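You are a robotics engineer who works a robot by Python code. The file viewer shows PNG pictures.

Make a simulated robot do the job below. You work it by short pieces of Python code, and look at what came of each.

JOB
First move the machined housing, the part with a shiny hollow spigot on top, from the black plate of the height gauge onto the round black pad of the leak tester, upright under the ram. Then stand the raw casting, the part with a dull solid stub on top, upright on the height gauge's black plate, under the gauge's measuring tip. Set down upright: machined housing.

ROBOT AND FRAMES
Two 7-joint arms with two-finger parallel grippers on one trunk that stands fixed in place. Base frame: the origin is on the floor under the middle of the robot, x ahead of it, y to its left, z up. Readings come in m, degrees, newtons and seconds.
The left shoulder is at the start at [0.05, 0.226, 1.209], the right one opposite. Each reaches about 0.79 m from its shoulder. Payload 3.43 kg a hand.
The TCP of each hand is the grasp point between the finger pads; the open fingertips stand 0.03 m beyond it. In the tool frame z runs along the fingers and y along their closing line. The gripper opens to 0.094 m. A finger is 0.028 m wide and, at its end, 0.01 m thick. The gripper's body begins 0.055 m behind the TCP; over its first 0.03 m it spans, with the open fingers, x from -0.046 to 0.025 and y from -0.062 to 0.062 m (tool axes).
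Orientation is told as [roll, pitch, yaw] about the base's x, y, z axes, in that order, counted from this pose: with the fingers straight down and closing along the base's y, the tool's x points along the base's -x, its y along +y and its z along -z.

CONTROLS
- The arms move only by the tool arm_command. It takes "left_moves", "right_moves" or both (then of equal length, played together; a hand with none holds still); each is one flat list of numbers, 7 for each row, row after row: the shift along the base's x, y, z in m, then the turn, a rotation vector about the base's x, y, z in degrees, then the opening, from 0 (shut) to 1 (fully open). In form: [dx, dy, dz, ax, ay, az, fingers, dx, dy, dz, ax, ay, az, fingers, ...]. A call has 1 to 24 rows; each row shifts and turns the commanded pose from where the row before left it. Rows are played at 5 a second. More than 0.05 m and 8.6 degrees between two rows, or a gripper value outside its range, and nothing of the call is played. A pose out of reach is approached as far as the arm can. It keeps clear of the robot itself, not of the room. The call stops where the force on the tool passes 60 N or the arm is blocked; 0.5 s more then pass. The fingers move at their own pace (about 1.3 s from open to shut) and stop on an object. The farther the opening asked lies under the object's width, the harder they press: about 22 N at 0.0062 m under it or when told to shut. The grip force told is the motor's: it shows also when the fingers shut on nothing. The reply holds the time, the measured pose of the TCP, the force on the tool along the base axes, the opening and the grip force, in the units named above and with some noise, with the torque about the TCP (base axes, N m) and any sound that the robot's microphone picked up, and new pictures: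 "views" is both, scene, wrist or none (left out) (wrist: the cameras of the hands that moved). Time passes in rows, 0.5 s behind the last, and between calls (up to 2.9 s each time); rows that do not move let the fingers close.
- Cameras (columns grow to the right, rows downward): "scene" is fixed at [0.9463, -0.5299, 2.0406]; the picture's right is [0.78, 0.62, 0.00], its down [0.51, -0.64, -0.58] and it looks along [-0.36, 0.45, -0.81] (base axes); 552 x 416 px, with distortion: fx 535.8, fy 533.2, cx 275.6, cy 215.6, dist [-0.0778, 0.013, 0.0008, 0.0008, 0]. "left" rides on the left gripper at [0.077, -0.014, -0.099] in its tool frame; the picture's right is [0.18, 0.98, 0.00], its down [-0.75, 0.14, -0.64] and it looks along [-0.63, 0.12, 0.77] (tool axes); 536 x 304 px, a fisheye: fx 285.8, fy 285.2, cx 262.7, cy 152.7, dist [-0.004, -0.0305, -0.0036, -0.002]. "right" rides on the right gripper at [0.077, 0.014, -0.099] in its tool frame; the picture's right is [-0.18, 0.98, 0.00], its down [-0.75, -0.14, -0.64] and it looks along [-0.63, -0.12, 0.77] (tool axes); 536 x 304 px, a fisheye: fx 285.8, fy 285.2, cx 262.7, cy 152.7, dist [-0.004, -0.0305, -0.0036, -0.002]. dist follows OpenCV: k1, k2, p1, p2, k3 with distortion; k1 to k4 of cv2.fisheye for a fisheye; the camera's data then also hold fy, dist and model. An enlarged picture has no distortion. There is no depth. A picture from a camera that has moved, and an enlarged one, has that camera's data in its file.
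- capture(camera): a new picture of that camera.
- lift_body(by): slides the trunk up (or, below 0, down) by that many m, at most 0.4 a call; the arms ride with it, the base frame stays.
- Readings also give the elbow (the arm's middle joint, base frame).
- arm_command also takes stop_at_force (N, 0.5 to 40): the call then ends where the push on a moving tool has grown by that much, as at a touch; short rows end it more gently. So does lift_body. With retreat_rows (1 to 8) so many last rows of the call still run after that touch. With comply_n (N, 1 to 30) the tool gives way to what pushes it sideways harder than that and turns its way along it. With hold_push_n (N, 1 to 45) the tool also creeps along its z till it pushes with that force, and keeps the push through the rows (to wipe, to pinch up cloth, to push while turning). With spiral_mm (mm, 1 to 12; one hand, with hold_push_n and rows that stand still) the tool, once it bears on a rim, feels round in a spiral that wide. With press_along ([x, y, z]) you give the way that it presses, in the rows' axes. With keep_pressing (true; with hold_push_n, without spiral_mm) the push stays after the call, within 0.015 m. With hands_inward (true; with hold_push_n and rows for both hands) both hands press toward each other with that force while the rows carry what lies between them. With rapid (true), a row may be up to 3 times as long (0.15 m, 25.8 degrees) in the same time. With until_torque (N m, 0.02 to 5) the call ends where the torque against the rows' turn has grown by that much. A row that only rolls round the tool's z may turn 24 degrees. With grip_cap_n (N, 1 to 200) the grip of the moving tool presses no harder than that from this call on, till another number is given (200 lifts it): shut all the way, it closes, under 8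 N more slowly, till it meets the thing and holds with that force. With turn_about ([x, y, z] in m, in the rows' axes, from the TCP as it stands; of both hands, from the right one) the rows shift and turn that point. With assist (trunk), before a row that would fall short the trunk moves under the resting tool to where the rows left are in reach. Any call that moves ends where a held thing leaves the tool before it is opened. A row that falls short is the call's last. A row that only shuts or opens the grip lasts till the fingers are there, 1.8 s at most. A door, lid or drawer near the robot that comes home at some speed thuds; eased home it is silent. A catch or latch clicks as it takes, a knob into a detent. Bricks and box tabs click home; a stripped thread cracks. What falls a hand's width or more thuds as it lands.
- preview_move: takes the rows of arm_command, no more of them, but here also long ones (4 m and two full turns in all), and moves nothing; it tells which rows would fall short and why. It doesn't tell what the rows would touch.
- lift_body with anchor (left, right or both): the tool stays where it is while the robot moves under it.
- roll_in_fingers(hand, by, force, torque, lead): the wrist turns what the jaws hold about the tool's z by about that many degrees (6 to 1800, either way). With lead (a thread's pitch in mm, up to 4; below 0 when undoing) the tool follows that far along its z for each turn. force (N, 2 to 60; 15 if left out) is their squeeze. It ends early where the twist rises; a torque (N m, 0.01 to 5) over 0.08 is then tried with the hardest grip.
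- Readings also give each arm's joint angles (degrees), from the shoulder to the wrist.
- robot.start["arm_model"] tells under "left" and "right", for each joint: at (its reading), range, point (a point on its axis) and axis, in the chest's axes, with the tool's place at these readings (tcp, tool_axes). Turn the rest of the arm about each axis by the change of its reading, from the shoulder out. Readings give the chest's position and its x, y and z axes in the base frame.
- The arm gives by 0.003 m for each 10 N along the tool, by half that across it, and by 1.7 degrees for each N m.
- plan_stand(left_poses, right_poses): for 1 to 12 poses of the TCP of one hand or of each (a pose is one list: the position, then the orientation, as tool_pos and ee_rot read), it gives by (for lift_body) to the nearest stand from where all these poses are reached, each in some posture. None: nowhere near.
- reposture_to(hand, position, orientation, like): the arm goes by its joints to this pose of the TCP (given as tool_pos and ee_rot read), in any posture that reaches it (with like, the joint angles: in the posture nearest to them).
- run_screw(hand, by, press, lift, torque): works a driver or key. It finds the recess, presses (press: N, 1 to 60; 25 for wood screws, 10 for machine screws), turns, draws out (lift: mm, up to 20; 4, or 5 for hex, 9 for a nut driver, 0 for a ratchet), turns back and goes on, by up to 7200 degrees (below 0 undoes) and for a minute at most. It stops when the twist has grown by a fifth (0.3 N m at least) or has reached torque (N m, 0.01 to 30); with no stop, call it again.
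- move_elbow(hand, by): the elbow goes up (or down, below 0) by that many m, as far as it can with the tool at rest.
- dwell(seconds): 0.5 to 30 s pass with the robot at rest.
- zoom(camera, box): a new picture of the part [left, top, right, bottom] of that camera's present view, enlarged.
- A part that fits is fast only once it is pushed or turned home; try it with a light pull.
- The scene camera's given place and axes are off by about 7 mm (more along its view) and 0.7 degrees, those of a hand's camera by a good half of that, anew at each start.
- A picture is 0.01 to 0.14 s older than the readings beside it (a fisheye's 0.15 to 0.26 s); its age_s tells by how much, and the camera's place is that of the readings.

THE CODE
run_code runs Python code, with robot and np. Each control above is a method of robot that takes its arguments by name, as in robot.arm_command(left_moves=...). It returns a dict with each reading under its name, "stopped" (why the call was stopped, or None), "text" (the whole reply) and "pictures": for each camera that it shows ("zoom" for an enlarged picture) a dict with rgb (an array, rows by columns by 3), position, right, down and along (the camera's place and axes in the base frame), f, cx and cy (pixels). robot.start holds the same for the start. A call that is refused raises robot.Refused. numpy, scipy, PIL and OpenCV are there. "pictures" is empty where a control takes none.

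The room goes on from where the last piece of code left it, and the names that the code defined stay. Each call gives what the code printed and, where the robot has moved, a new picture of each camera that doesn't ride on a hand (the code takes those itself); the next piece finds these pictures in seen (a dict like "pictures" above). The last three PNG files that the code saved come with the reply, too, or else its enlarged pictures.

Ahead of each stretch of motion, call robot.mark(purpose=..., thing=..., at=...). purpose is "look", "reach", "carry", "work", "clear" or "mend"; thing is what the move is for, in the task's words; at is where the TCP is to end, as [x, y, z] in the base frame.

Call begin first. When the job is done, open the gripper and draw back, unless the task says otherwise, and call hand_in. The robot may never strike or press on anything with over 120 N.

Request:
begin()

```text
The code runs in /workdir/runs/start0.
time_s: 0.0
left_tool_pos: [0.424, 0.3297, 1.2281]
left_ee_rot: [0.0, 0.1, 0.1]
left_force: [0.3, 1.0, -0.2]
left_moment: [0.0, -0.02, -0.01]
left_grip_width: 0.094
left_finger_force: 0.0
left_joint angles: [-25.8, 131.0, 38.7, 93.0, 126.5, -93.1, 26.7]
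left_elbow: [0.154, 0.4482, 1.3912]
right_tool_pos: [0.4558, -0.1254, 1.1854]
right_ee_rot: [0.0, 0.0, 0.0]
right_force: [-0.2, 0.0, 0.0]
right_moment: [-0.02, -0.02, -0.02]
right_grip_width: 0.0938
right_finger_force: 0.0
right_joint angles: [107.9, 31.1, -83.8, 90.3, 105.9, -105.0, 62.1]
right_elbow: [0.3071, -0.364, 1.2944]
trunk travel left (down, up): [-0.236, 0.03]
chest position: [0.0007, -0.0001, 1.2089]
chest axes: [[1.0, 0.0, 0.0], [0.0, 1.0, 0.0], [0.0, 0.0, 1.0]]
at 0 s; pictures: scene
```

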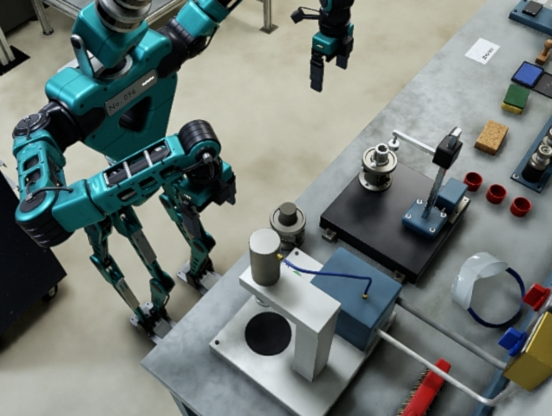

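```python
from PIL import Image
import cv2
print(robot.start.keys())
p=robot.start['pictures']['scene']
print({k:v for k,v in p.items() if k!='rgb'})
print(robot.start['arm_model'])
Z={}
for n,b in dict(g=[330,110,480,230],c=[240,180,340,270],t=[200,220,380,400]).items():
    r=robot.zoom(camera='scene',box=b)
    Z[n]=r['pictures']['zoom']
    print({k:v for k,v in Z[n].items() if k!='rgb'},Z[n]['rgb'].shape)
    Image.fromarray(Z[n]['rgb']).save(n+'.png')
```

```text
dict_keys(['stopped', 'text', 'time_s', 'left_tool_pos', 'left_ee_rot', 'left_force', 'left_moment', 'left_grip_width', 'left_finger_force', 'left_joint angles', 'left_elbow', 'right_tool_pos', 'right_ee_rot', 'right_force', 'right_moment', 'right_grip_width', 'right_finger_force', 'right_joint angles', 'right_elbow', 'trunk travel left (down, up)', 'chest position', 'chest axes', 'pictures', 'arm_model'])
{'position': array([ 0.9463, -0.5299,  2.0406]), 'right': array([0.7813, 0.6241, 0.    ]), 'down': array([ 0.5078, -0.6357, -0.5814]), 'along': array([-0.3629,  0.4543, -0.8136]), 'f': 535.8, 'cx': 275.6, 'cy': 215.6, 'fy': 533.2, 'dist': array([-0.0778,  0.013 ,  0.0008,  0.0008,  0.    ]), 'model': 'radial', 'age_s': 0.032}
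{'left': {'at': [-25.79, 131.03, 38.73, 92.95, 126.54, -93.14, 26.73], 'range': [[-66.0, 170.0], [-23.0, 147.0], [-147.0, 147.0], [2.0, 144.0], [-164.0, 164.0], [-115.0, 115.0], [-172.0, 172.0]], 'point': [[0.05, 0.1612, 0.0], [0.05, 0.2256, 0.0], [0.076, 0.2944, 0.0539], [0.1549, 0.4466, 0.1813], [0.2455, 0.419, 0.1983], [0.4238, 0.3292, 0.2093], [0.4238, 0.3292, 0.1543]], 'axis': [[0.0, -1.0, 0.0], [0.9004, 0.0, -0.4351], [-0.2856, -0.7544, -0.591], [0.3073, 0.5121, -0.8021], [-0.8918, 0.449, -0.055], [-0.4497, -0.8932, -0.0002], [-0.0003, 0.0, 1.0]], 'slides': [False, False, False, False, False, False, False], 'tcp': [0.4238, 0.3292, 0.0193], 'tool_axes': [[-1.0, -0.0002, -0.0003], [-0.0002, 1.0, 0.0], [0.0003, 0.0, -1.0]]}, 'right': {'at': [107.89, 31.13, -83.83, 90.26, 105.86, -105.01, 62.07], 'range': [[-66.0, 170.0], [-23.0, 147.0], [-147.0, 147.0], [2.0, 144.0], [-164.0, 164.0], [-115.0, 115.0], [-172.0, 172.0]], 'point': [[0.05, -0.1612, 0.0], [0.05, -0.2256, 0.0], [0.1242, -0.2727, 0.024], [0.3066, -0.3657, 0.0851], [0.3655, -0.2957, 0.1147], [0.456, -0.1251, 0.1665], [0.456, -0.1251, 0.1115]], 'axis': [[0.0, -1.0, 0.0], [0.3071, 0.0, -0.9517], [0.8146, -0.517, 0.2629], [-0.3582, -0.0919, 0.9291], [0.4526, 0.8533, 0.2589], [0.8834, -0.4685, 0.0], [0.0, 0.0, -1.0]], 'slides': [False, False, False, False, False, False, False], 'tcp': [0.456, -0.1251, -0.0235], 'tool_axes': [[-1.0, 0.0001, 0.0], [0.0001, 1.0, 0.0], [0.0, 0.0, -1.0]]}}
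{'position': array([ 0.9463, -0.5299,  2.0406]), 'right': array([0.7813, 0.6241, 0.    ]), 'down': array([ 0.5078, -0.6357, -0.5814]), 'along': array([-0.3629,  0.4543, -0.8136]), 'f': 1828.7, 'cx': -170.7, 'cy': 367.5, 'age_s': 0.032} (417, 552, 3)
{'position': array([ 0.9463, -0.5299,  2.0406]), 'right': array([0.7813, 0.6241, 0.    ]), 'down': array([ 0.5078, -0.6357, -0.5814]), 'along': array([-0.3629,  0.4543, -0.8136]), 'f': 2468.0, 'cx': 209.5, 'cy': 165.0, 'age_s': 0.032} (417, 552, 3)
{'position': array([ 0.9463, -0.5299,  2.0406]), 'right': array([0.7813, 0.6241, 0.    ]), 'down': array([ 0.5078, -0.6357, -0.5814]), 'along': array([-0.3629,  0.4543, -0.8136]), 'f': 1222.3, 'cx': 242.8, 'cy': -10.2, 'age_s': 0.032} (417, 552, 3)
at 0 s; pictures: g.png, c.png, t.png
```

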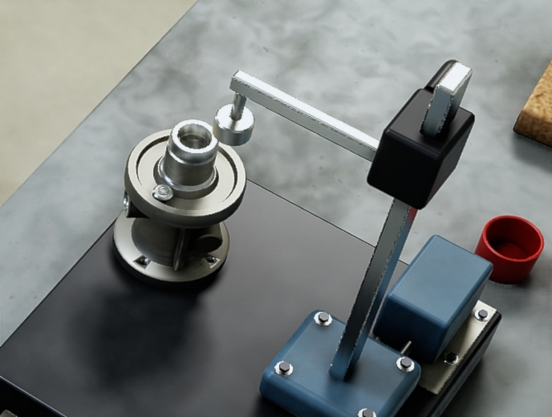

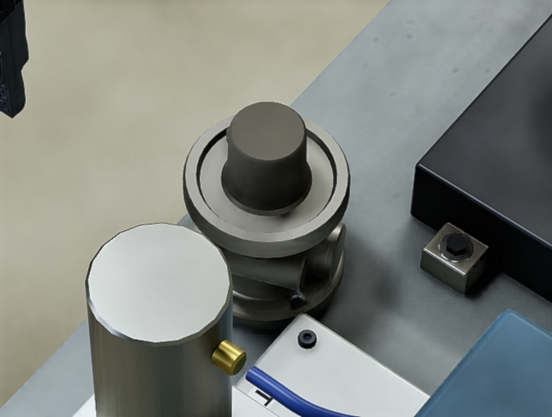

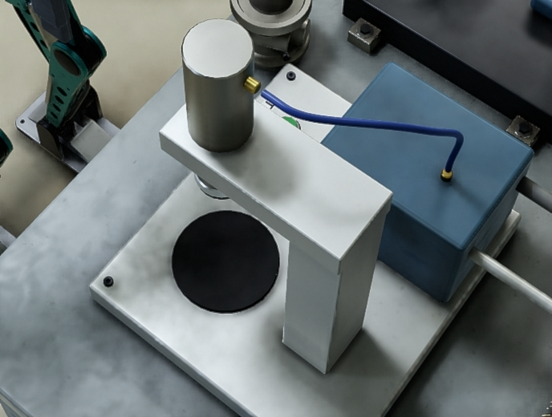

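```python
H={}
for n in ['left','right']:
    r=robot.capture(camera=n)
    H[n]=r['pictures'][n]
    print({k:v for k,v in H[n].items() if k!='rgb'})
    Image.fromarray(H[n]['rgb']).resize((1072,608),Image.LANCZOS).save(n+'.png')
S0=robot.capture(camera='scene')['pictures']['scene']
Image.fromarray(S0['rgb']).resize((1104,832),Image.LANCZOS).save('s.png')
```

```text
{'position': array([0.3464, 0.3159, 1.3275]), 'right': array([-0.1839,  0.983 ,  0.0012]), 'down': array([0.7533, 0.1402, 0.6427]), 'along': array([ 0.6316,  0.119 , -0.7662]), 'f': 285.8, 'cx': 262.7, 'cy': 152.7, 'fy': 285.2, 'dist': array([-0.004 , -0.0305, -0.0036, -0.002 ]), 'model': 'fisheye', 'age_s': 0.188}
{'position': array([ 0.3779, -0.1098,  1.2841]), 'right': array([ 1.846e-01,  9.828e-01, -5.000e-04]), 'down': array([ 0.754 , -0.1412,  0.6415]), 'along': array([ 0.6304, -0.1188, -0.7671]), 'f': 285.8, 'cx': 262.7, 'cy': 152.7, 'fy': 285.2, 'dist': array([-0.004 , -0.0305, -0.0036, -0.002 ]), 'model': 'fisheye', 'age_s': 0.259}
at 0 s; pictures: left.png, right.png, s.png
```

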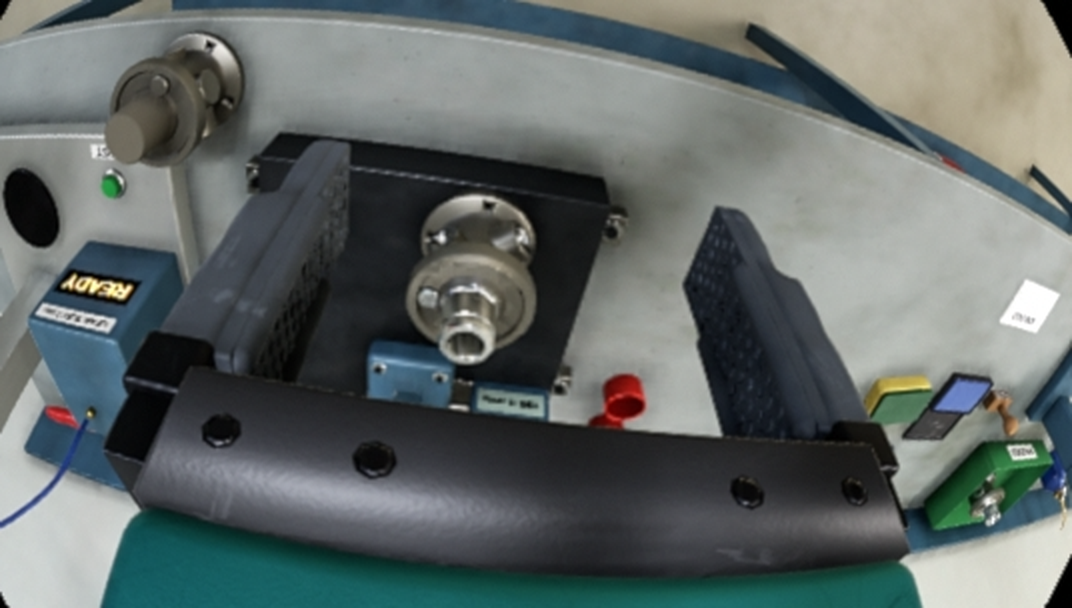

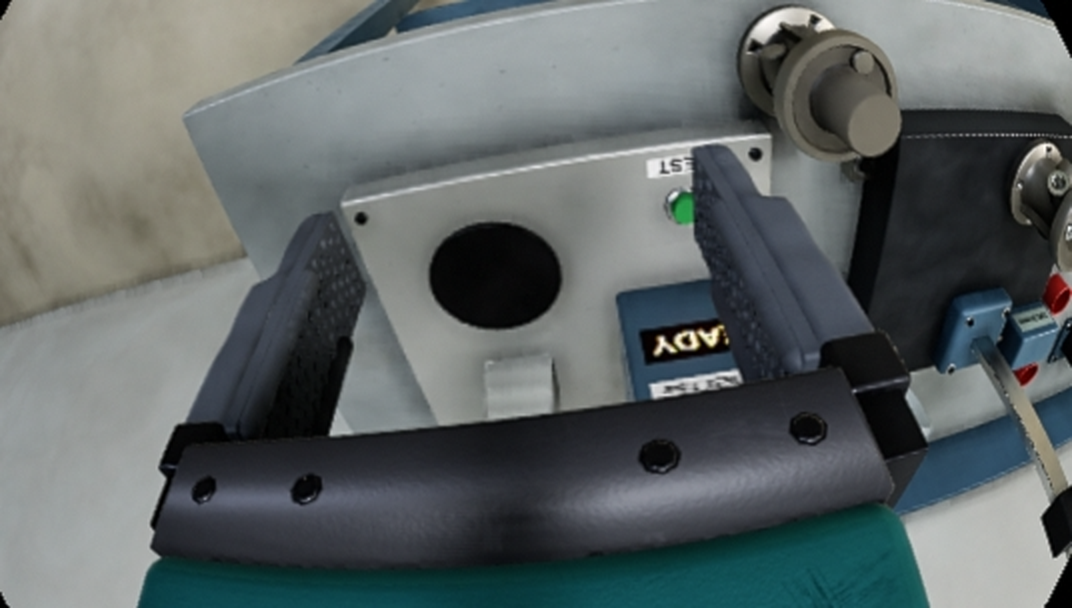

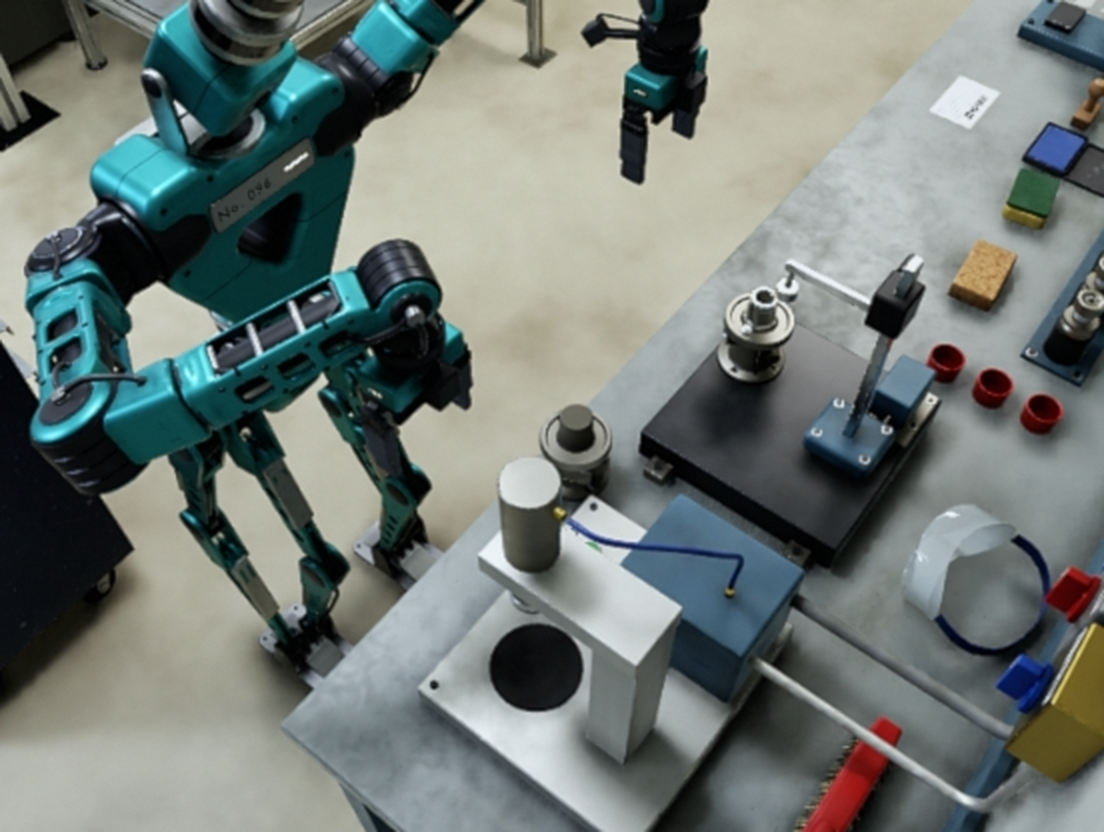

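```python
def zoom(cam,box,name,scale=2):
    p=robot.zoom(camera=cam,box=box)['pictures']['zoom']
    Z[name]=p
    im=Image.fromarray(p['rgb']); im.resize((im.width*scale,im.height*scale),Image.LANCZOS).save(name+'.png')
    print(name,{k:v for k,v in p.items() if k!='rgb'},p['rgb'].shape)
    return p
zoom('left',[170,85,310,195],'lh')
zoom('left',[30,5,150,95],'lc')
zoom('right',[350,0,480,90],'rc')
```

```text
lh {'position': array([0.3464, 0.3159, 1.3275]), 'right': array([-0.1839,  0.983 ,  0.0012]), 'down': array([0.7533, 0.1402, 0.6427]), 'along': array([ 0.6316,  0.119 , -0.7662]), 'f': 1043.7, 'cx': 358.1, 'cy': 318.1, 'age_s': 0.188} (536, 536, 3)
lc {'position': array([0.3464, 0.3159, 1.3275]), 'right': array([-0.1839,  0.983 ,  0.0012]), 'down': array([0.7533, 0.1402, 0.6427]), 'along': array([ 0.6316,  0.119 , -0.7662]), 'f': 589.3, 'cx': 785.2, 'cy': 581.5, 'age_s': 0.188} (536, 536, 3)
rc {'position': array([ 0.3779, -0.1098,  1.2841]), 'right': array([ 1.846e-01,  9.828e-01, -5.000e-04]), 'down': array([ 0.754 , -0.1412,  0.6415]), 'along': array([ 0.6304, -0.1188, -0.7671]), 'f': 628.0, 'cx': -201.9, 'cy': 600.0, 'age_s': 0.259} (536, 536, 3)
at 0 s; pictures: lh.png, lc.png, rc.png
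```

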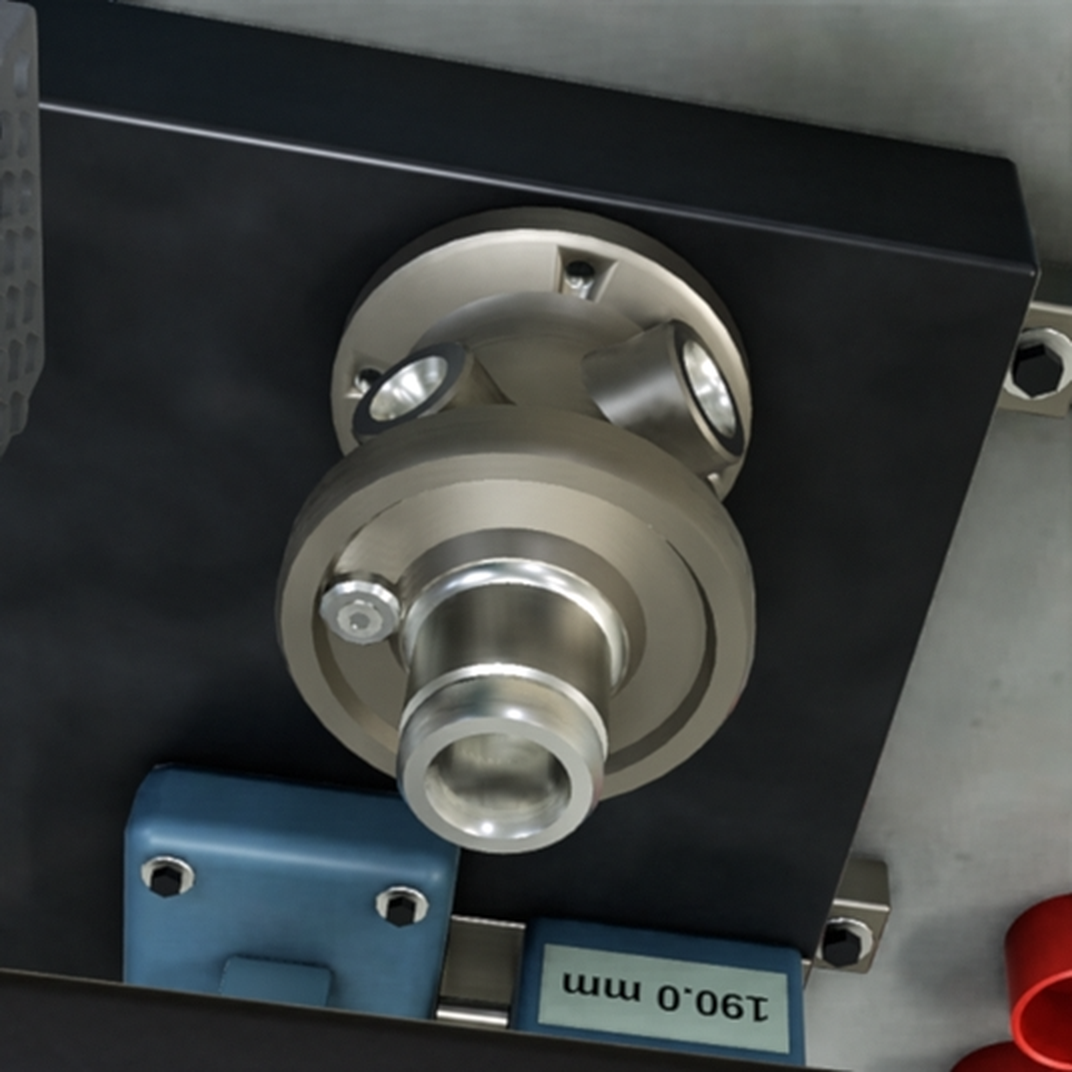

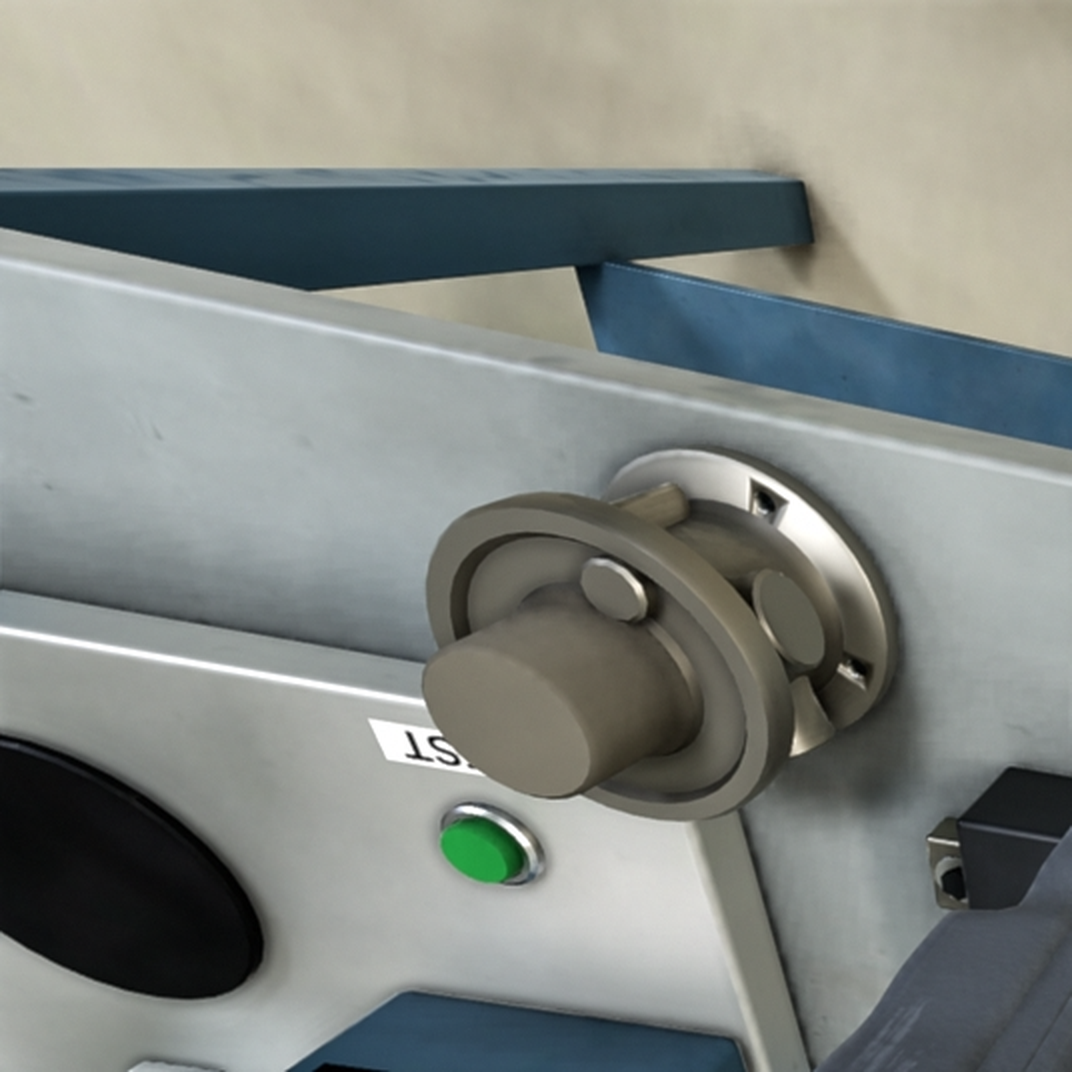

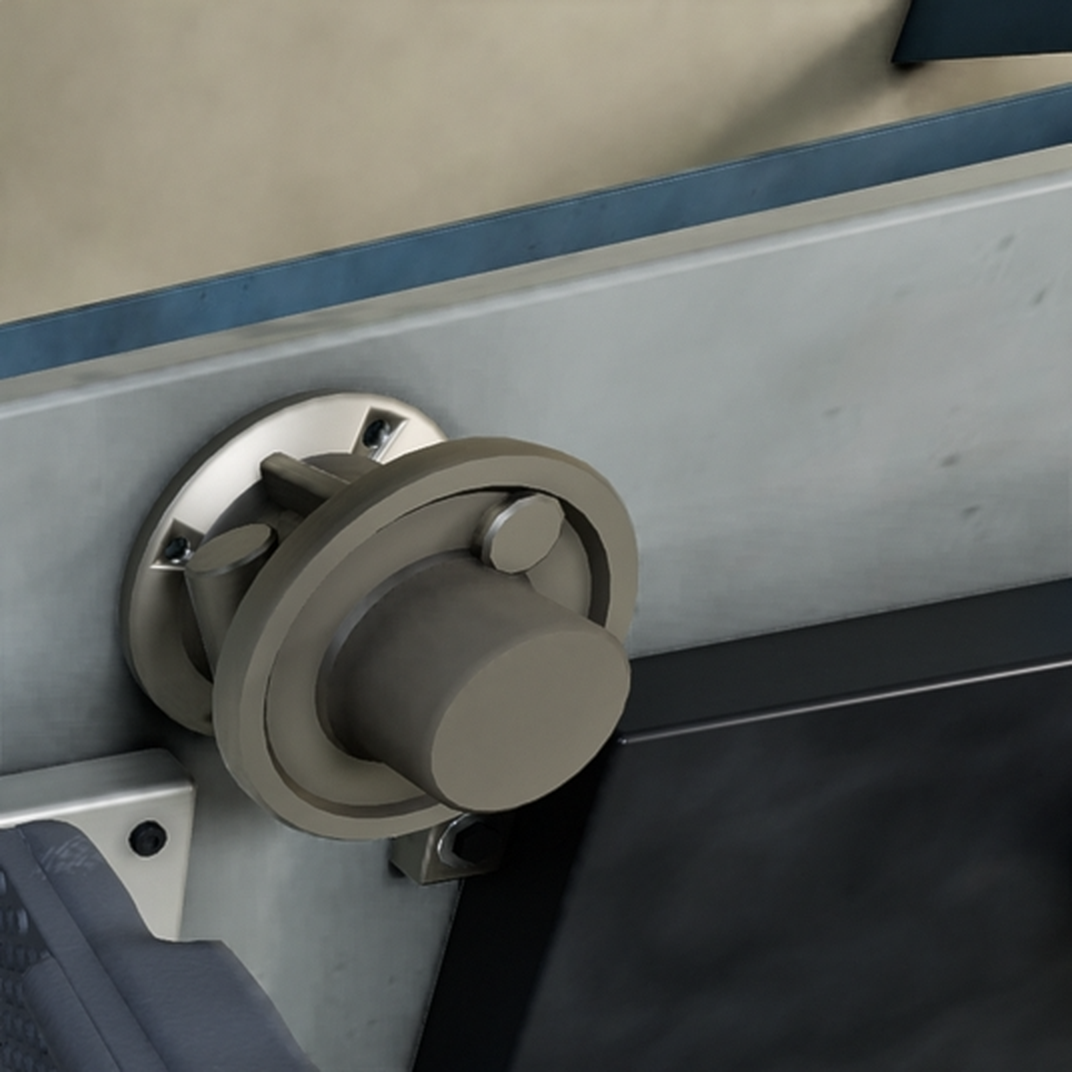

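```python
zoom('right',[160,60,380,220],'rp')
zoom('right',[430,50,536,290],'rg')
zoom('scene',[350,120,440,200],'sg')
```

```text
rp {'position': array([ 0.3779, -0.1098,  1.2841]), 'right': array([ 1.846e-01,  9.828e-01, -5.000e-04]), 'down': array([ 0.754 , -0.1412,  0.6415]), 'along': array([ 0.6304, -0.1188, -0.7671]), 'f': 633.6, 'cx': 248.0, 'cy': 300.7, 'age_s': 0.259} (536, 536, 3)
rg {'position': array([ 0.3779, -0.1098,  1.2841]), 'right': array([ 1.846e-01,  9.828e-01, -5.000e-04]), 'down': array([ 0.754 , -0.1412,  0.6415]), 'along': array([ 0.6304, -0.1188, -0.7671]), 'f': 190.9, 'cx': 126.4, 'cy': 126.4, 'age_s': 0.259} (536, 536, 3)
sg {'position': array([ 0.9463, -0.5299,  2.0406]), 'right': array([0.7813, 0.6241, 0.    ]), 'down': array([ 0.5078, -0.6357, -0.5814]), 'along': array([-0.3629,  0.4543, -0.8136]), 'f': 2750.8, 'cx': -341.2, 'cy': 498.0, 'age_s': 0.032} (417, 552, 3)
at 0 s; pictures: rp.png, rg.png, sg.png
```

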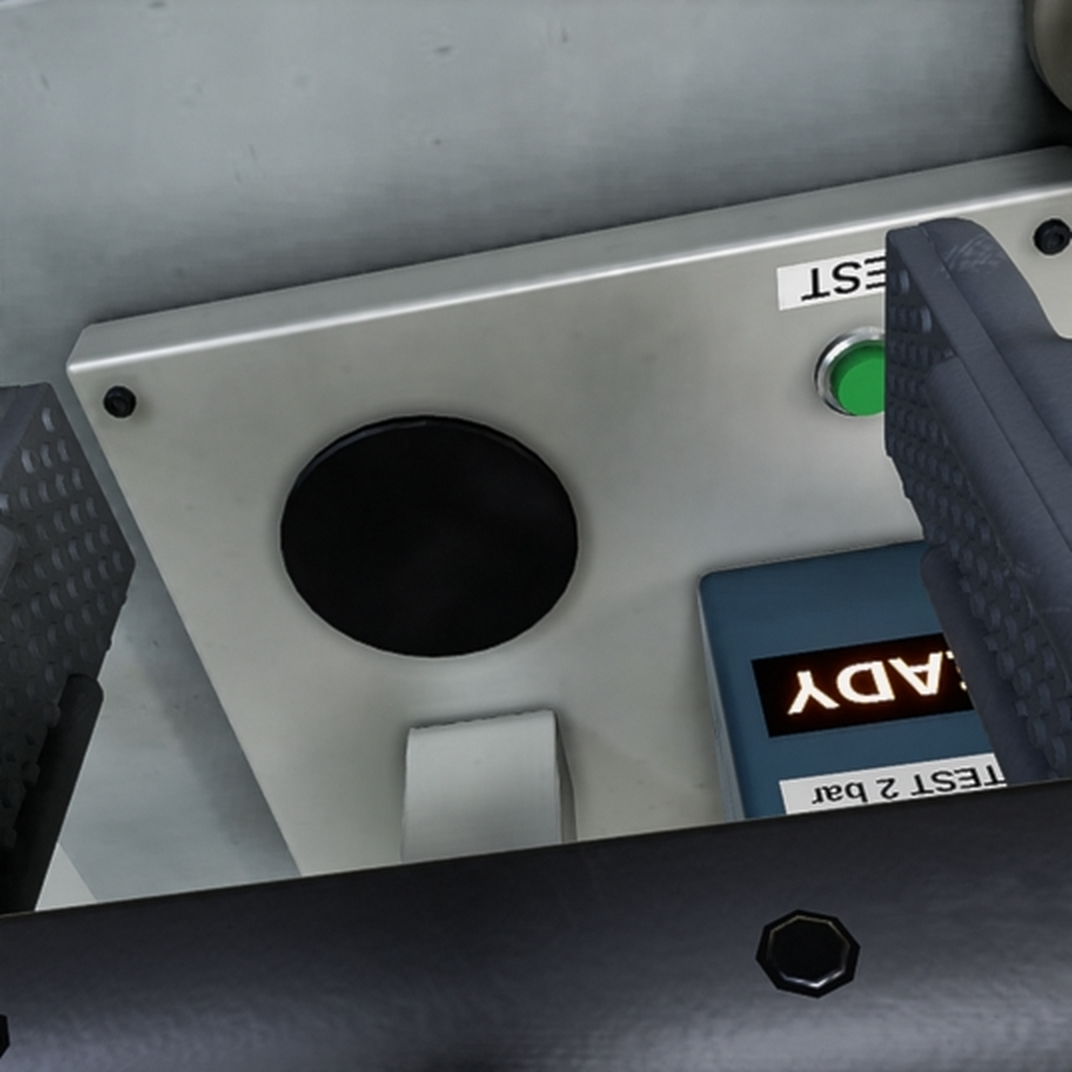

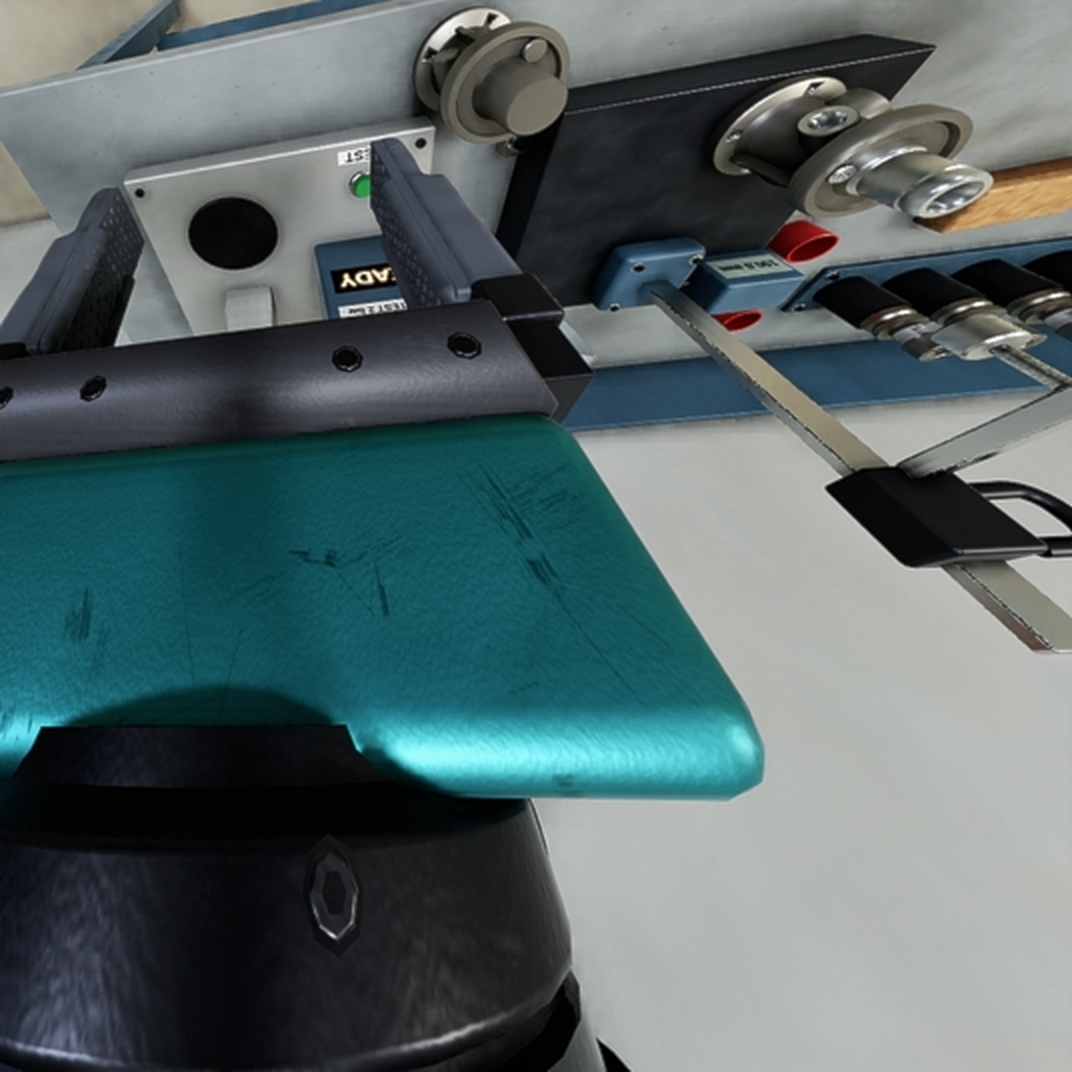

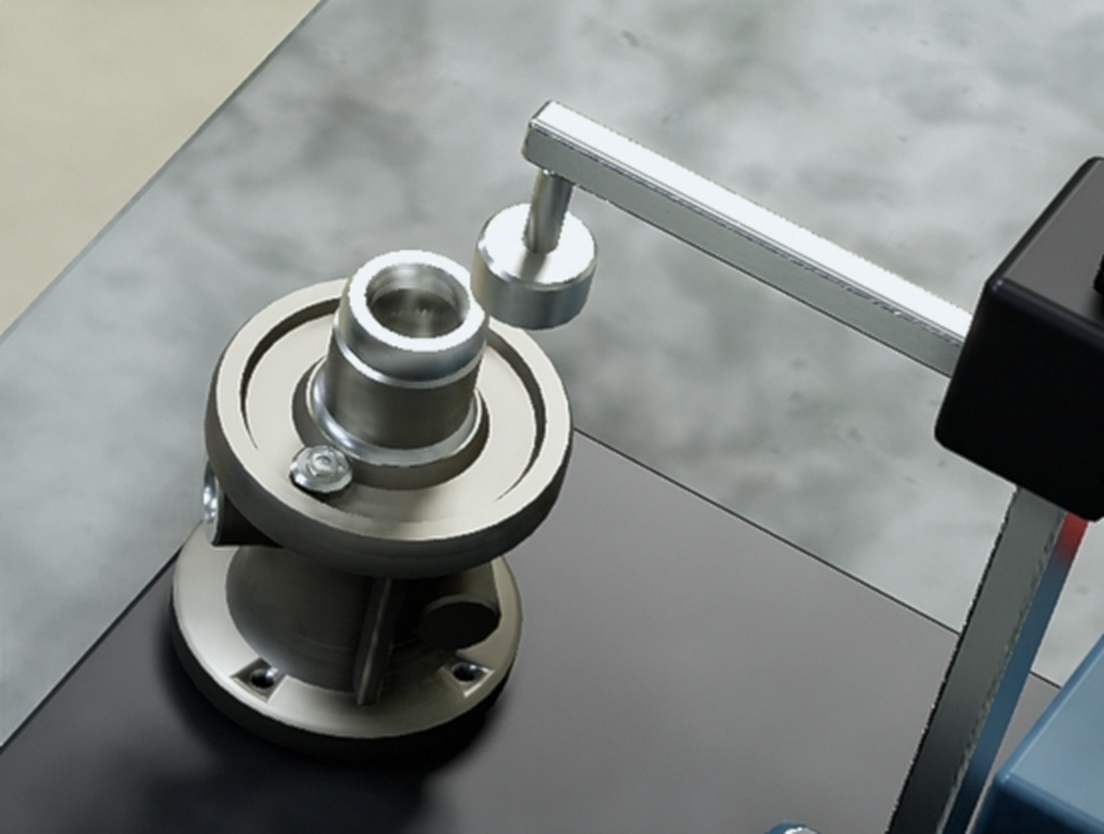

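```python
zoom('scene',[205,220,365,370],'st')
zoom('scene',[250,190,340,265],'sc')
zoom('scene',[305,115,485,295],'sp')
```

```text
st {'position': array([ 0.9463, -0.5299,  2.0406]), 'right': array([0.7813, 0.6241, 0.    ]), 'down': array([ 0.5078, -0.6357, -0.5814]), 'along': array([-0.3629,  0.4543, -0.8136]), 'f': 1471.5, 'cx': 250.0, 'cy': -12.3, 'age_s': 0.032} (417, 552, 3)
sc {'position': array([ 0.9463, -0.5299,  2.0406]), 'right': array([0.7813, 0.6241, 0.    ]), 'down': array([ 0.5078, -0.6357, -0.5814]), 'along': array([-0.3629,  0.4543, -0.8136]), 'f': 2963.4, 'cx': 168.6, 'cy': 142.3, 'age_s': 0.032} (417, 552, 3)
sp {'position': array([ 0.9463, -0.5299,  2.0406]), 'right': array([0.7813, 0.6241, 0.    ]), 'down': array([ 0.5078, -0.6357, -0.5814]), 'along': array([-0.3629,  0.4543, -0.8136]), 'f': 1218.8, 'cx': 1.0, 'cy': 233.5, 'age_s': 0.032} (417, 552, 3)
at 0 s; pictures: st.png, sc.png, sp.png
```

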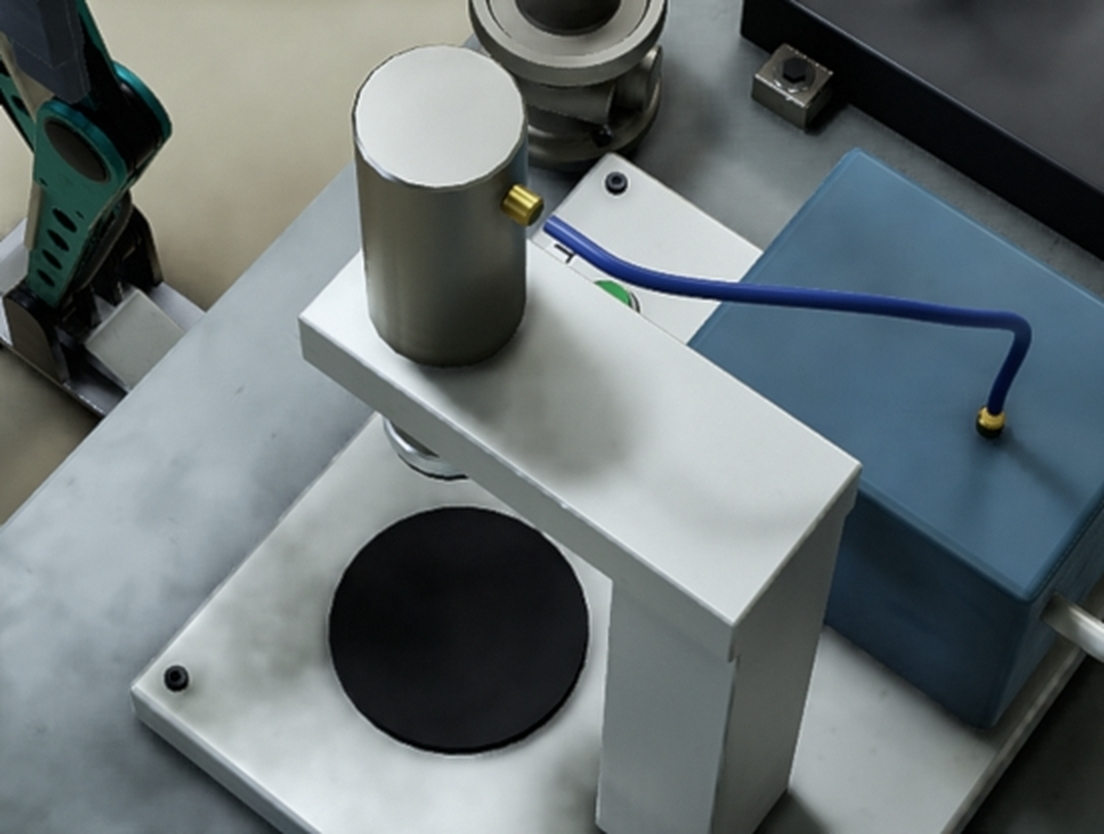

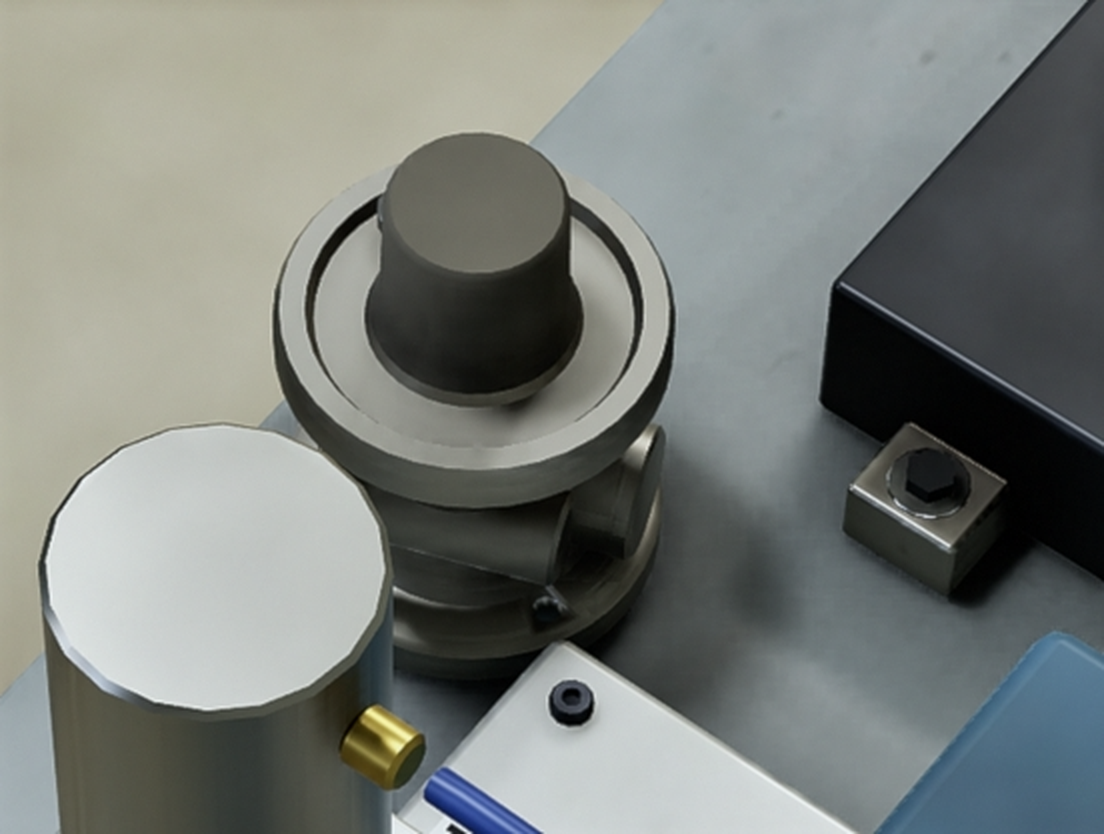

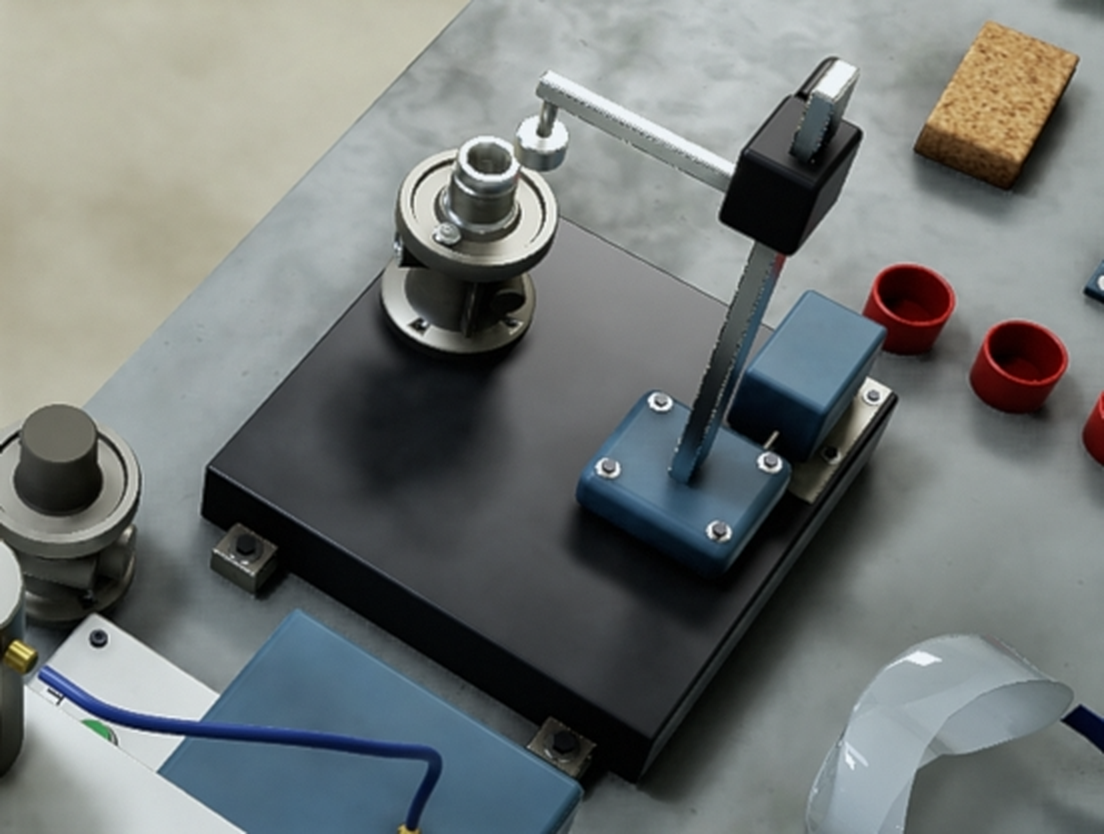

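```python
from scipy.optimize import least_squares
from scipy.spatial.transform import Rotation as Rot
np.set_printoptions(precision=4,suppress=True)
camof=lambda n:{'l':'left','r':'right','s':'scene'}[n[0]]
obs={
'Htop':dict(lh=(497,785),sg=(412,301),rg=(955,195)),
'Ctop':dict(lc=(506,722),rc=(530,720),sc=(475,203)),
'pad':dict(rp=(429,541),st=(458,627)),
'boltR':dict(rp=(119,404),st=(176,676)),
'boltL':dict(rp=(1052,238),rc=(148,840),sc=(571,697),st=(616,181)),
'cornR':dict(rc=(622,741),sc=(836,286),lc=(960,822),sp=(208,467)),
'cornL':dict(lh=(1034,270),rg=(935,46)),
'clamp':dict(sc=(932,472),rc=(478,842)),
'plug':dict(lh=(358,620),sg=(322,462),rg=(845,174)),
'gb1':dict(lh=(166,882),sp=(608,466),rg=(640,268)),
'gb2':dict(lh=(401,912),sp=(660,400),rg=(697,260)),
'cplug':dict(lc=(612,590),rc=(526,533)),
}
def camRT(p,d=None):
    R=np.array([p['right'],p['down'],p['along']]); t=np.array(p['position'])
    if d is not None:
        t=t+R.T@d[:3]; R=Rot.from_rotvec(d[3:]).as_matrix()@R
    return R,t
def proj(p,X,d=None,s=2):
    R,t=camRT(p,d); c=(np.atleast_2d(X)-t)@R.T
    uv=np.c_[p['f']*c[:,0]/c[:,2]+p['cx'],p['f']*c[:,1]/c[:,2]+p['cy']]
    return (uv+0.5)*s-0.5
def ray(p,uv,d=None,s=2):
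    R,t=camRT(p,d); u=(np.array(uv)+0.5)/s-0.5
    v=R.T@np.array([(u[0]-p['cx'])/p['f'],(u[1]-p['cy'])/p['f'],1]); return t,v/np.linalg.norm(v)
def tri(o,D=None):
    A=np.zeros((3,3));b=np.zeros(3)
    for n,uv in o.items():
        t,v=ray(Z[n],uv,None if D is None else D[camof(n)]); M=np.eye(3)-np.outer(v,v);A+=M;b+=M@t
    return np.linalg.solve(A,b)
def BA(obs):
    names=list(obs); X0=np.array([tri(obs[k]) for k in names])
    def unpack(x): return {'scene':x[:6],'left':x[6:12],'right':x[12:18]},x[18:].reshape(-1,3)
    def res(x):
        D,X=unpack(x); r=[]
        for k,P in zip(names,X):
            for n,uv in obs[k].items(): r+=list((proj(Z[n],P,D[camof(n)])[0]-uv)/2.0)
        r+=list(D['scene'][:3]/[.005,.005,.008])+list(D['scene'][3:]/np.radians(.5))
        for c in['left','right']: r+=list(D[c][:3]/.003)+list(D[c][3:]/np.radians(.3))
        return np.array(r)
    s=least_squares(res,np.r_[np.zeros(18),X0.ravel()])
    D,X=unpack(s.x); cov=np.linalg.inv(s.jac.T@s.jac); sd=np.sqrt(np.diag(cov))[18:].reshape(-1,3)
    for k,P,P0,e in zip(names,X,X0,sd):
        print(k,P,P0,e,{n:np.round(proj(Z[n],P,D[camof(n)])[0]-uv,1).tolist() for n,uv in obs[k].items()})
    for c in D: print(c,D[c][:3],np.degrees(D[c][3:]))
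    return D,dict(zip(names,X))
D,P=BA(obs)
```

```text
Htop [0.5944 0.324  1.0715] [0.5938 0.3257 1.0709] [0.0028 0.0029 0.0033] {'lh': [-0.4, -0.7], 'sg': [0.7, -0.5], 'rg': [0.0, 0.9]}
Ctop [0.5031 0.067  1.0228] [0.5026 0.0677 1.0226] [0.0025 0.0024 0.0032] {'lc': [0.2, 0.9], 'rc': [-1.1, -0.5], 'sc': [-0.0, -1.2]}
pad [ 0.6374 -0.1789  0.9313] [ 0.6368 -0.1773  0.9348] [0.0031 0.003  0.0038] {'rp': [0.2, 0.1], 'st': [-0.2, 0.1]}
boltR [ 0.5633 -0.2641  0.9331] [ 0.5633 -0.2619  0.9379] [0.0029 0.0033 0.0038] {'rp': [-0.7, -0.3], 'st': [1.0, -0.2]}
boltL [0.5624 0.0256 0.9333] [0.5619 0.0262 0.9346] [0.0027 0.0025 0.0038] {'rp': [1.5, 0.4], 'rc': [0.8, 0.2], 'sc': [-1.2, 1.4], 'st': [-0.2, 0.1]}
cornR [0.5493 0.143  0.9479] [0.5485 0.1453 0.9492] [0.0027 0.0026 0.0038] {'rc': [-1.3, -1.6], 'sc': [1.4, -1.2], 'lc': [-1.0, 0.7], 'sp': [0.0, 0.4]}
cornL [0.5478 0.4189 0.9485] [0.5519 0.4235 0.938 ] [0.003  0.0037 0.0045] {'lh': [0.0, -0.1], 'rg': [0.1, 0.6]}
clamp [0.5874 0.1289 0.9233] [0.5868 0.1303 0.9225] [0.0029 0.0027 0.004 ] {'sc': [-0.3, 0.6], 'rc': [0.7, 0.1]}
plug [0.5923 0.296  1.037 ] [0.5918 0.2976 1.0362] [0.0028 0.0029 0.0034] {'lh': [0.5, 0.3], 'sg': [-0.9, 0.8], 'rg': [0.8, 1.0]}
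gb1 [0.7288 0.2538 0.982 ] [0.728  0.255  0.9823] [0.0035 0.003  0.0039] {'lh': [0.1, 0.1], 'sp': [-0.3, 0.1], 'rg': [-0.1, 0.2]}
gb2 [0.7288 0.3098 0.9817] [0.728  0.3111 0.9818] [0.0036 0.0032 0.004 ] {'lh': [0.0, -0.1], 'sp': [-0.1, 0.1], 'rg': [0.2, 0.5]}
cplug [0.4776 0.079  0.987 ] [0.4783 0.0765 0.9822] [0.0025 0.0024 0.0034] {'lc': [0.1, -0.7], 'rc': [0.1, 0.6]}
scene [-0.0003  0.0004 -0.0032] [ 0.1986  0.1289 -0.4903]
left [-0.0009 -0.0011  0.0016] [-0.0911  0.0008  0.3216]
right [ 0.0011  0.0005 -0.0017] [ 0.0103 -0.3181 -0.3737]
at 0 s; pictures: none, as the robot has not moved
```

```python
def onz(n,uv,z):
    t,v=ray(Z[n],uv,D[camof(n)]); return t+v*(z-t[2])/v[2]
def onax(n,uv,ax,val):
    t,v=ray(Z[n],uv,D[camof(n)]); return t+v*(val-t[ax])/v[ax]
def onvert(n,uv,xy):
    t,v=ray(Z[n],uv,D[camof(n)]); s=(np.array(xy)-t[:2])@v[:2]/(v[:2]@v[:2]); return t+v*s
print('table from plate corner',onvert('sc',(821,402),P['cornR'][:2]),onvert('lh',(1014,160),P['cornL'][:2]))
print('tip top',tri(dict(sg=(540,246),rg=(1000,348)),D))
for z in [1.12,1.13,1.14,1.15,1.16]: print(z,onz('sg',(538,245),z))
print('column foot',onz('sp',(688,466),0.978))
print('plate far corner',onz('sp',(650,740),0.948),onz('sp',(897,397),0.948))
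def fitcirc(o,c0,r0):
    def res(x):
        r=[]
        for n,pts in o.items():
            for uv in pts:
                q=onz(n,uv,x[2]); r.append(np.linalg.norm(q[:2]-x[:2])-x[3])
        return np.array(r)
    s=least_squares(res,np.r_[c0,r0]); return s.x,np.abs(s.fun).max()
print('H flange top',fitcirc(dict(lh=[(283,620),(505,451),(750,650),(660,775),(340,740),(330,515),(690,520)],sg=[(216,400),(400,538),(571,420),(260,315),(520,328),(270,497),(520,505)]),[.594,.324,1.03],.045))
print('H base top',fitcirc(dict(lh=[(332,400),(540,228),(748,420),(400,272),(690,295)],sg=[(174,590),(350,739),(521,620),(220,688),(470,706)]),[.594,.324,.955],.045))
print('H spigot top',fitcirc(dict(lh=[(407,785),(497,716),(590,785),(497,852)],sg=[(349,300),(413,251),(477,302),(412,351)]),[.594,.324,1.07],.015))
print('C flange top',fitcirc(dict(sc=[(279,310),(475,469),(671,310),(335,423),(610,425)],rc=[(238,720),(520,455),(637,570),(360,836),(340,535)],lc=[(428,590),(520,508),(766,730),(690,818)]),[.503,.067,.98],.045))
print('C stub top',fitcirc(dict(sc=[(386,203),(475,133),(566,203),(476,272)],rc=[(432,755),(570,629),(629,680),(485,810)],lc=[(424,685),(465,648),(589,760),(550,797)]),[.503,.067,1.02],.02))
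print('C base top',fitcirc(dict(rc=[(128,620),(340,394),(200,463),(190,728)],lc=[(690,449),(888,640),(815,515),(625,472),(860,712)]),[.503,.067,.91],.045))
print('pad',fitcirc(dict(rp=[(281,535),(429,421),(578,540),(430,657)],st=[(330,628),(458,506),(588,628),(458,748)]),[.637,-.179,.93],.045))
# tester frame
print('col foot',onz('rp',(410,728),.928),onz('rp',(554,710),.928),onz('st',(597,822),.928),onz('st',(787,790),.928))
for uv in [(440,115),(447,290),(450,420)]: print(uv,onvert('st',uv,P['pad'][:2]))
```

```text
table from plate corner [0.5485 0.1426 0.9007] [0.5474 0.4198 0.9007]
tip top [0.6379 0.2816 1.1551]
1.12 [0.6254 0.3134 1.12  ]
1.13 [0.6289 0.3042 1.13  ]
1.14 [0.6324 0.2951 1.14  ]
1.15 [0.6359 0.2859 1.15  ]
1.16 [0.6394 0.2768 1.16  ]
column foot [0.7617 0.2832 0.978 ]
plate far corner [0.8254 0.1428 0.948 ] [0.8252 0.4201 0.948 ]
H flange top (array([0.5949, 0.3246, 1.0338, 0.0424]), np.float64(0.0009242911004511203))
H base top (array([0.5952, 0.3239, 0.9593, 0.0436]), np.float64(0.0005643927397952081))
H spigot top (array([0.5946, 0.3242, 1.0716, 0.0157]), np.float64(0.0007161131105922411))
C flange top (array([0.5037, 0.067 , 0.9839, 0.0422]), np.float64(0.0007100930660533453))
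C stub top (array([0.5037, 0.0671, 1.023 , 0.0187]), np.float64(0.0008477768504412952))
C base top (array([0.5039, 0.0664, 0.9083, 0.0434]), np.float64(0.001200915490739668))
pad (array([ 0.6379, -0.1786,  0.9347,  0.0515]), np.float64(0.00023665561282534137))
col foot [ 0.7301 -0.2078  0.928 ] [ 0.7313 -0.1495  0.928 ] [ 0.7286 -0.2068  0.928 ] [ 0.7789 -0.1512  0.928 ]
(440, 115) [ 0.6388 -0.1777  1.3109]
(447, 290) [ 0.6386 -0.1779  1.2058]
(450, 420) [ 0.6379 -0.1785  1.1134]
at 0 s; pictures: none, as the robot has not moved
```

```python
zoom('scene',[270,0,390,100],'sh')
zoom('scene',[225,255,315,325],'sr')
def Rw(rpy): return Rot.from_euler('xyz',rpy,degrees=True)
R0=np.diag([-1.,1,-1])
def toolR(rpy): return Rw(rpy).as_matrix()@R0
cur=np.array(robot.start['left_tool_pos']); 
poses=[([0.52,0.335,1.09],[0,-70,-10]),([0.585,0.326,1.064],[0,-70,-10]),([0.59,0.1,1.13],[0,-70,-20]),([0.629,-0.174,1.05],[0,-70,-25]),([0.55,-0.14,1.08],[0,-70,-25]),([0.43,0.095,1.045],[0,-70,-20]),([0.495,0.07,1.015],[0,-70,-20]),([0.628,0.284,1.063],[0,-70,-5])]
rows=[];p0=cur;r0=Rw([0,0,0])
for p,r in poses:
    rows+=list(np.array(p)-p0)+list((Rw(r)*r0.inv()).as_rotvec(degrees=True))+[1]; p0=np.array(p); r0=Rw(r)
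r=robot.preview_move(left_moves=[float(x) for x in rows]); print(r)
```

```text
sh {'position': array([ 0.9463, -0.5299,  2.0406]), 'right': array([0.7813, 0.6241, 0.    ]), 'down': array([ 0.5078, -0.6357, -0.5814]), 'along': array([-0.3629,  0.4543, -0.8136]), 'f': 2155.4, 'cx': 53.7, 'cy': 886.5, 'age_s': 0.032} (417, 552, 3)
sr {'position': array([ 0.9463, -0.5299,  2.0406]), 'right': array([0.7813, 0.6241, 0.    ]), 'down': array([ 0.5078, -0.6357, -0.5814]), 'along': array([-0.3629,  0.4543, -0.8136]), 'f': 3160.2, 'cx': 309.3, 'cy': -233.6, 'age_s': 0.032} (417, 552, 3)
{'stopped': None, 'text': 'left hand would fall short: row 4, 5, 6, 7, 8 (row 4: joint 1, 2 at its end (1 is at the shoulder); short by 0.261 m and 4.0 degrees; another posture of the arm reaches the last pose; with assist the robot looks for a place from which the rows are in reach)', 'left hand would fall short': 'row 4, 5, 6, 7, 8 (row 4: joint 1, 2 at its end (1 is at the shoulder); short by 0.261 m and 4.0 degrees; another posture of the arm reaches the last pose; with assist the robot looks for a place from which the rows are in reach)', 'pictures': {}}
at 0 s; pictures: scene, sh.png, sr.png
```

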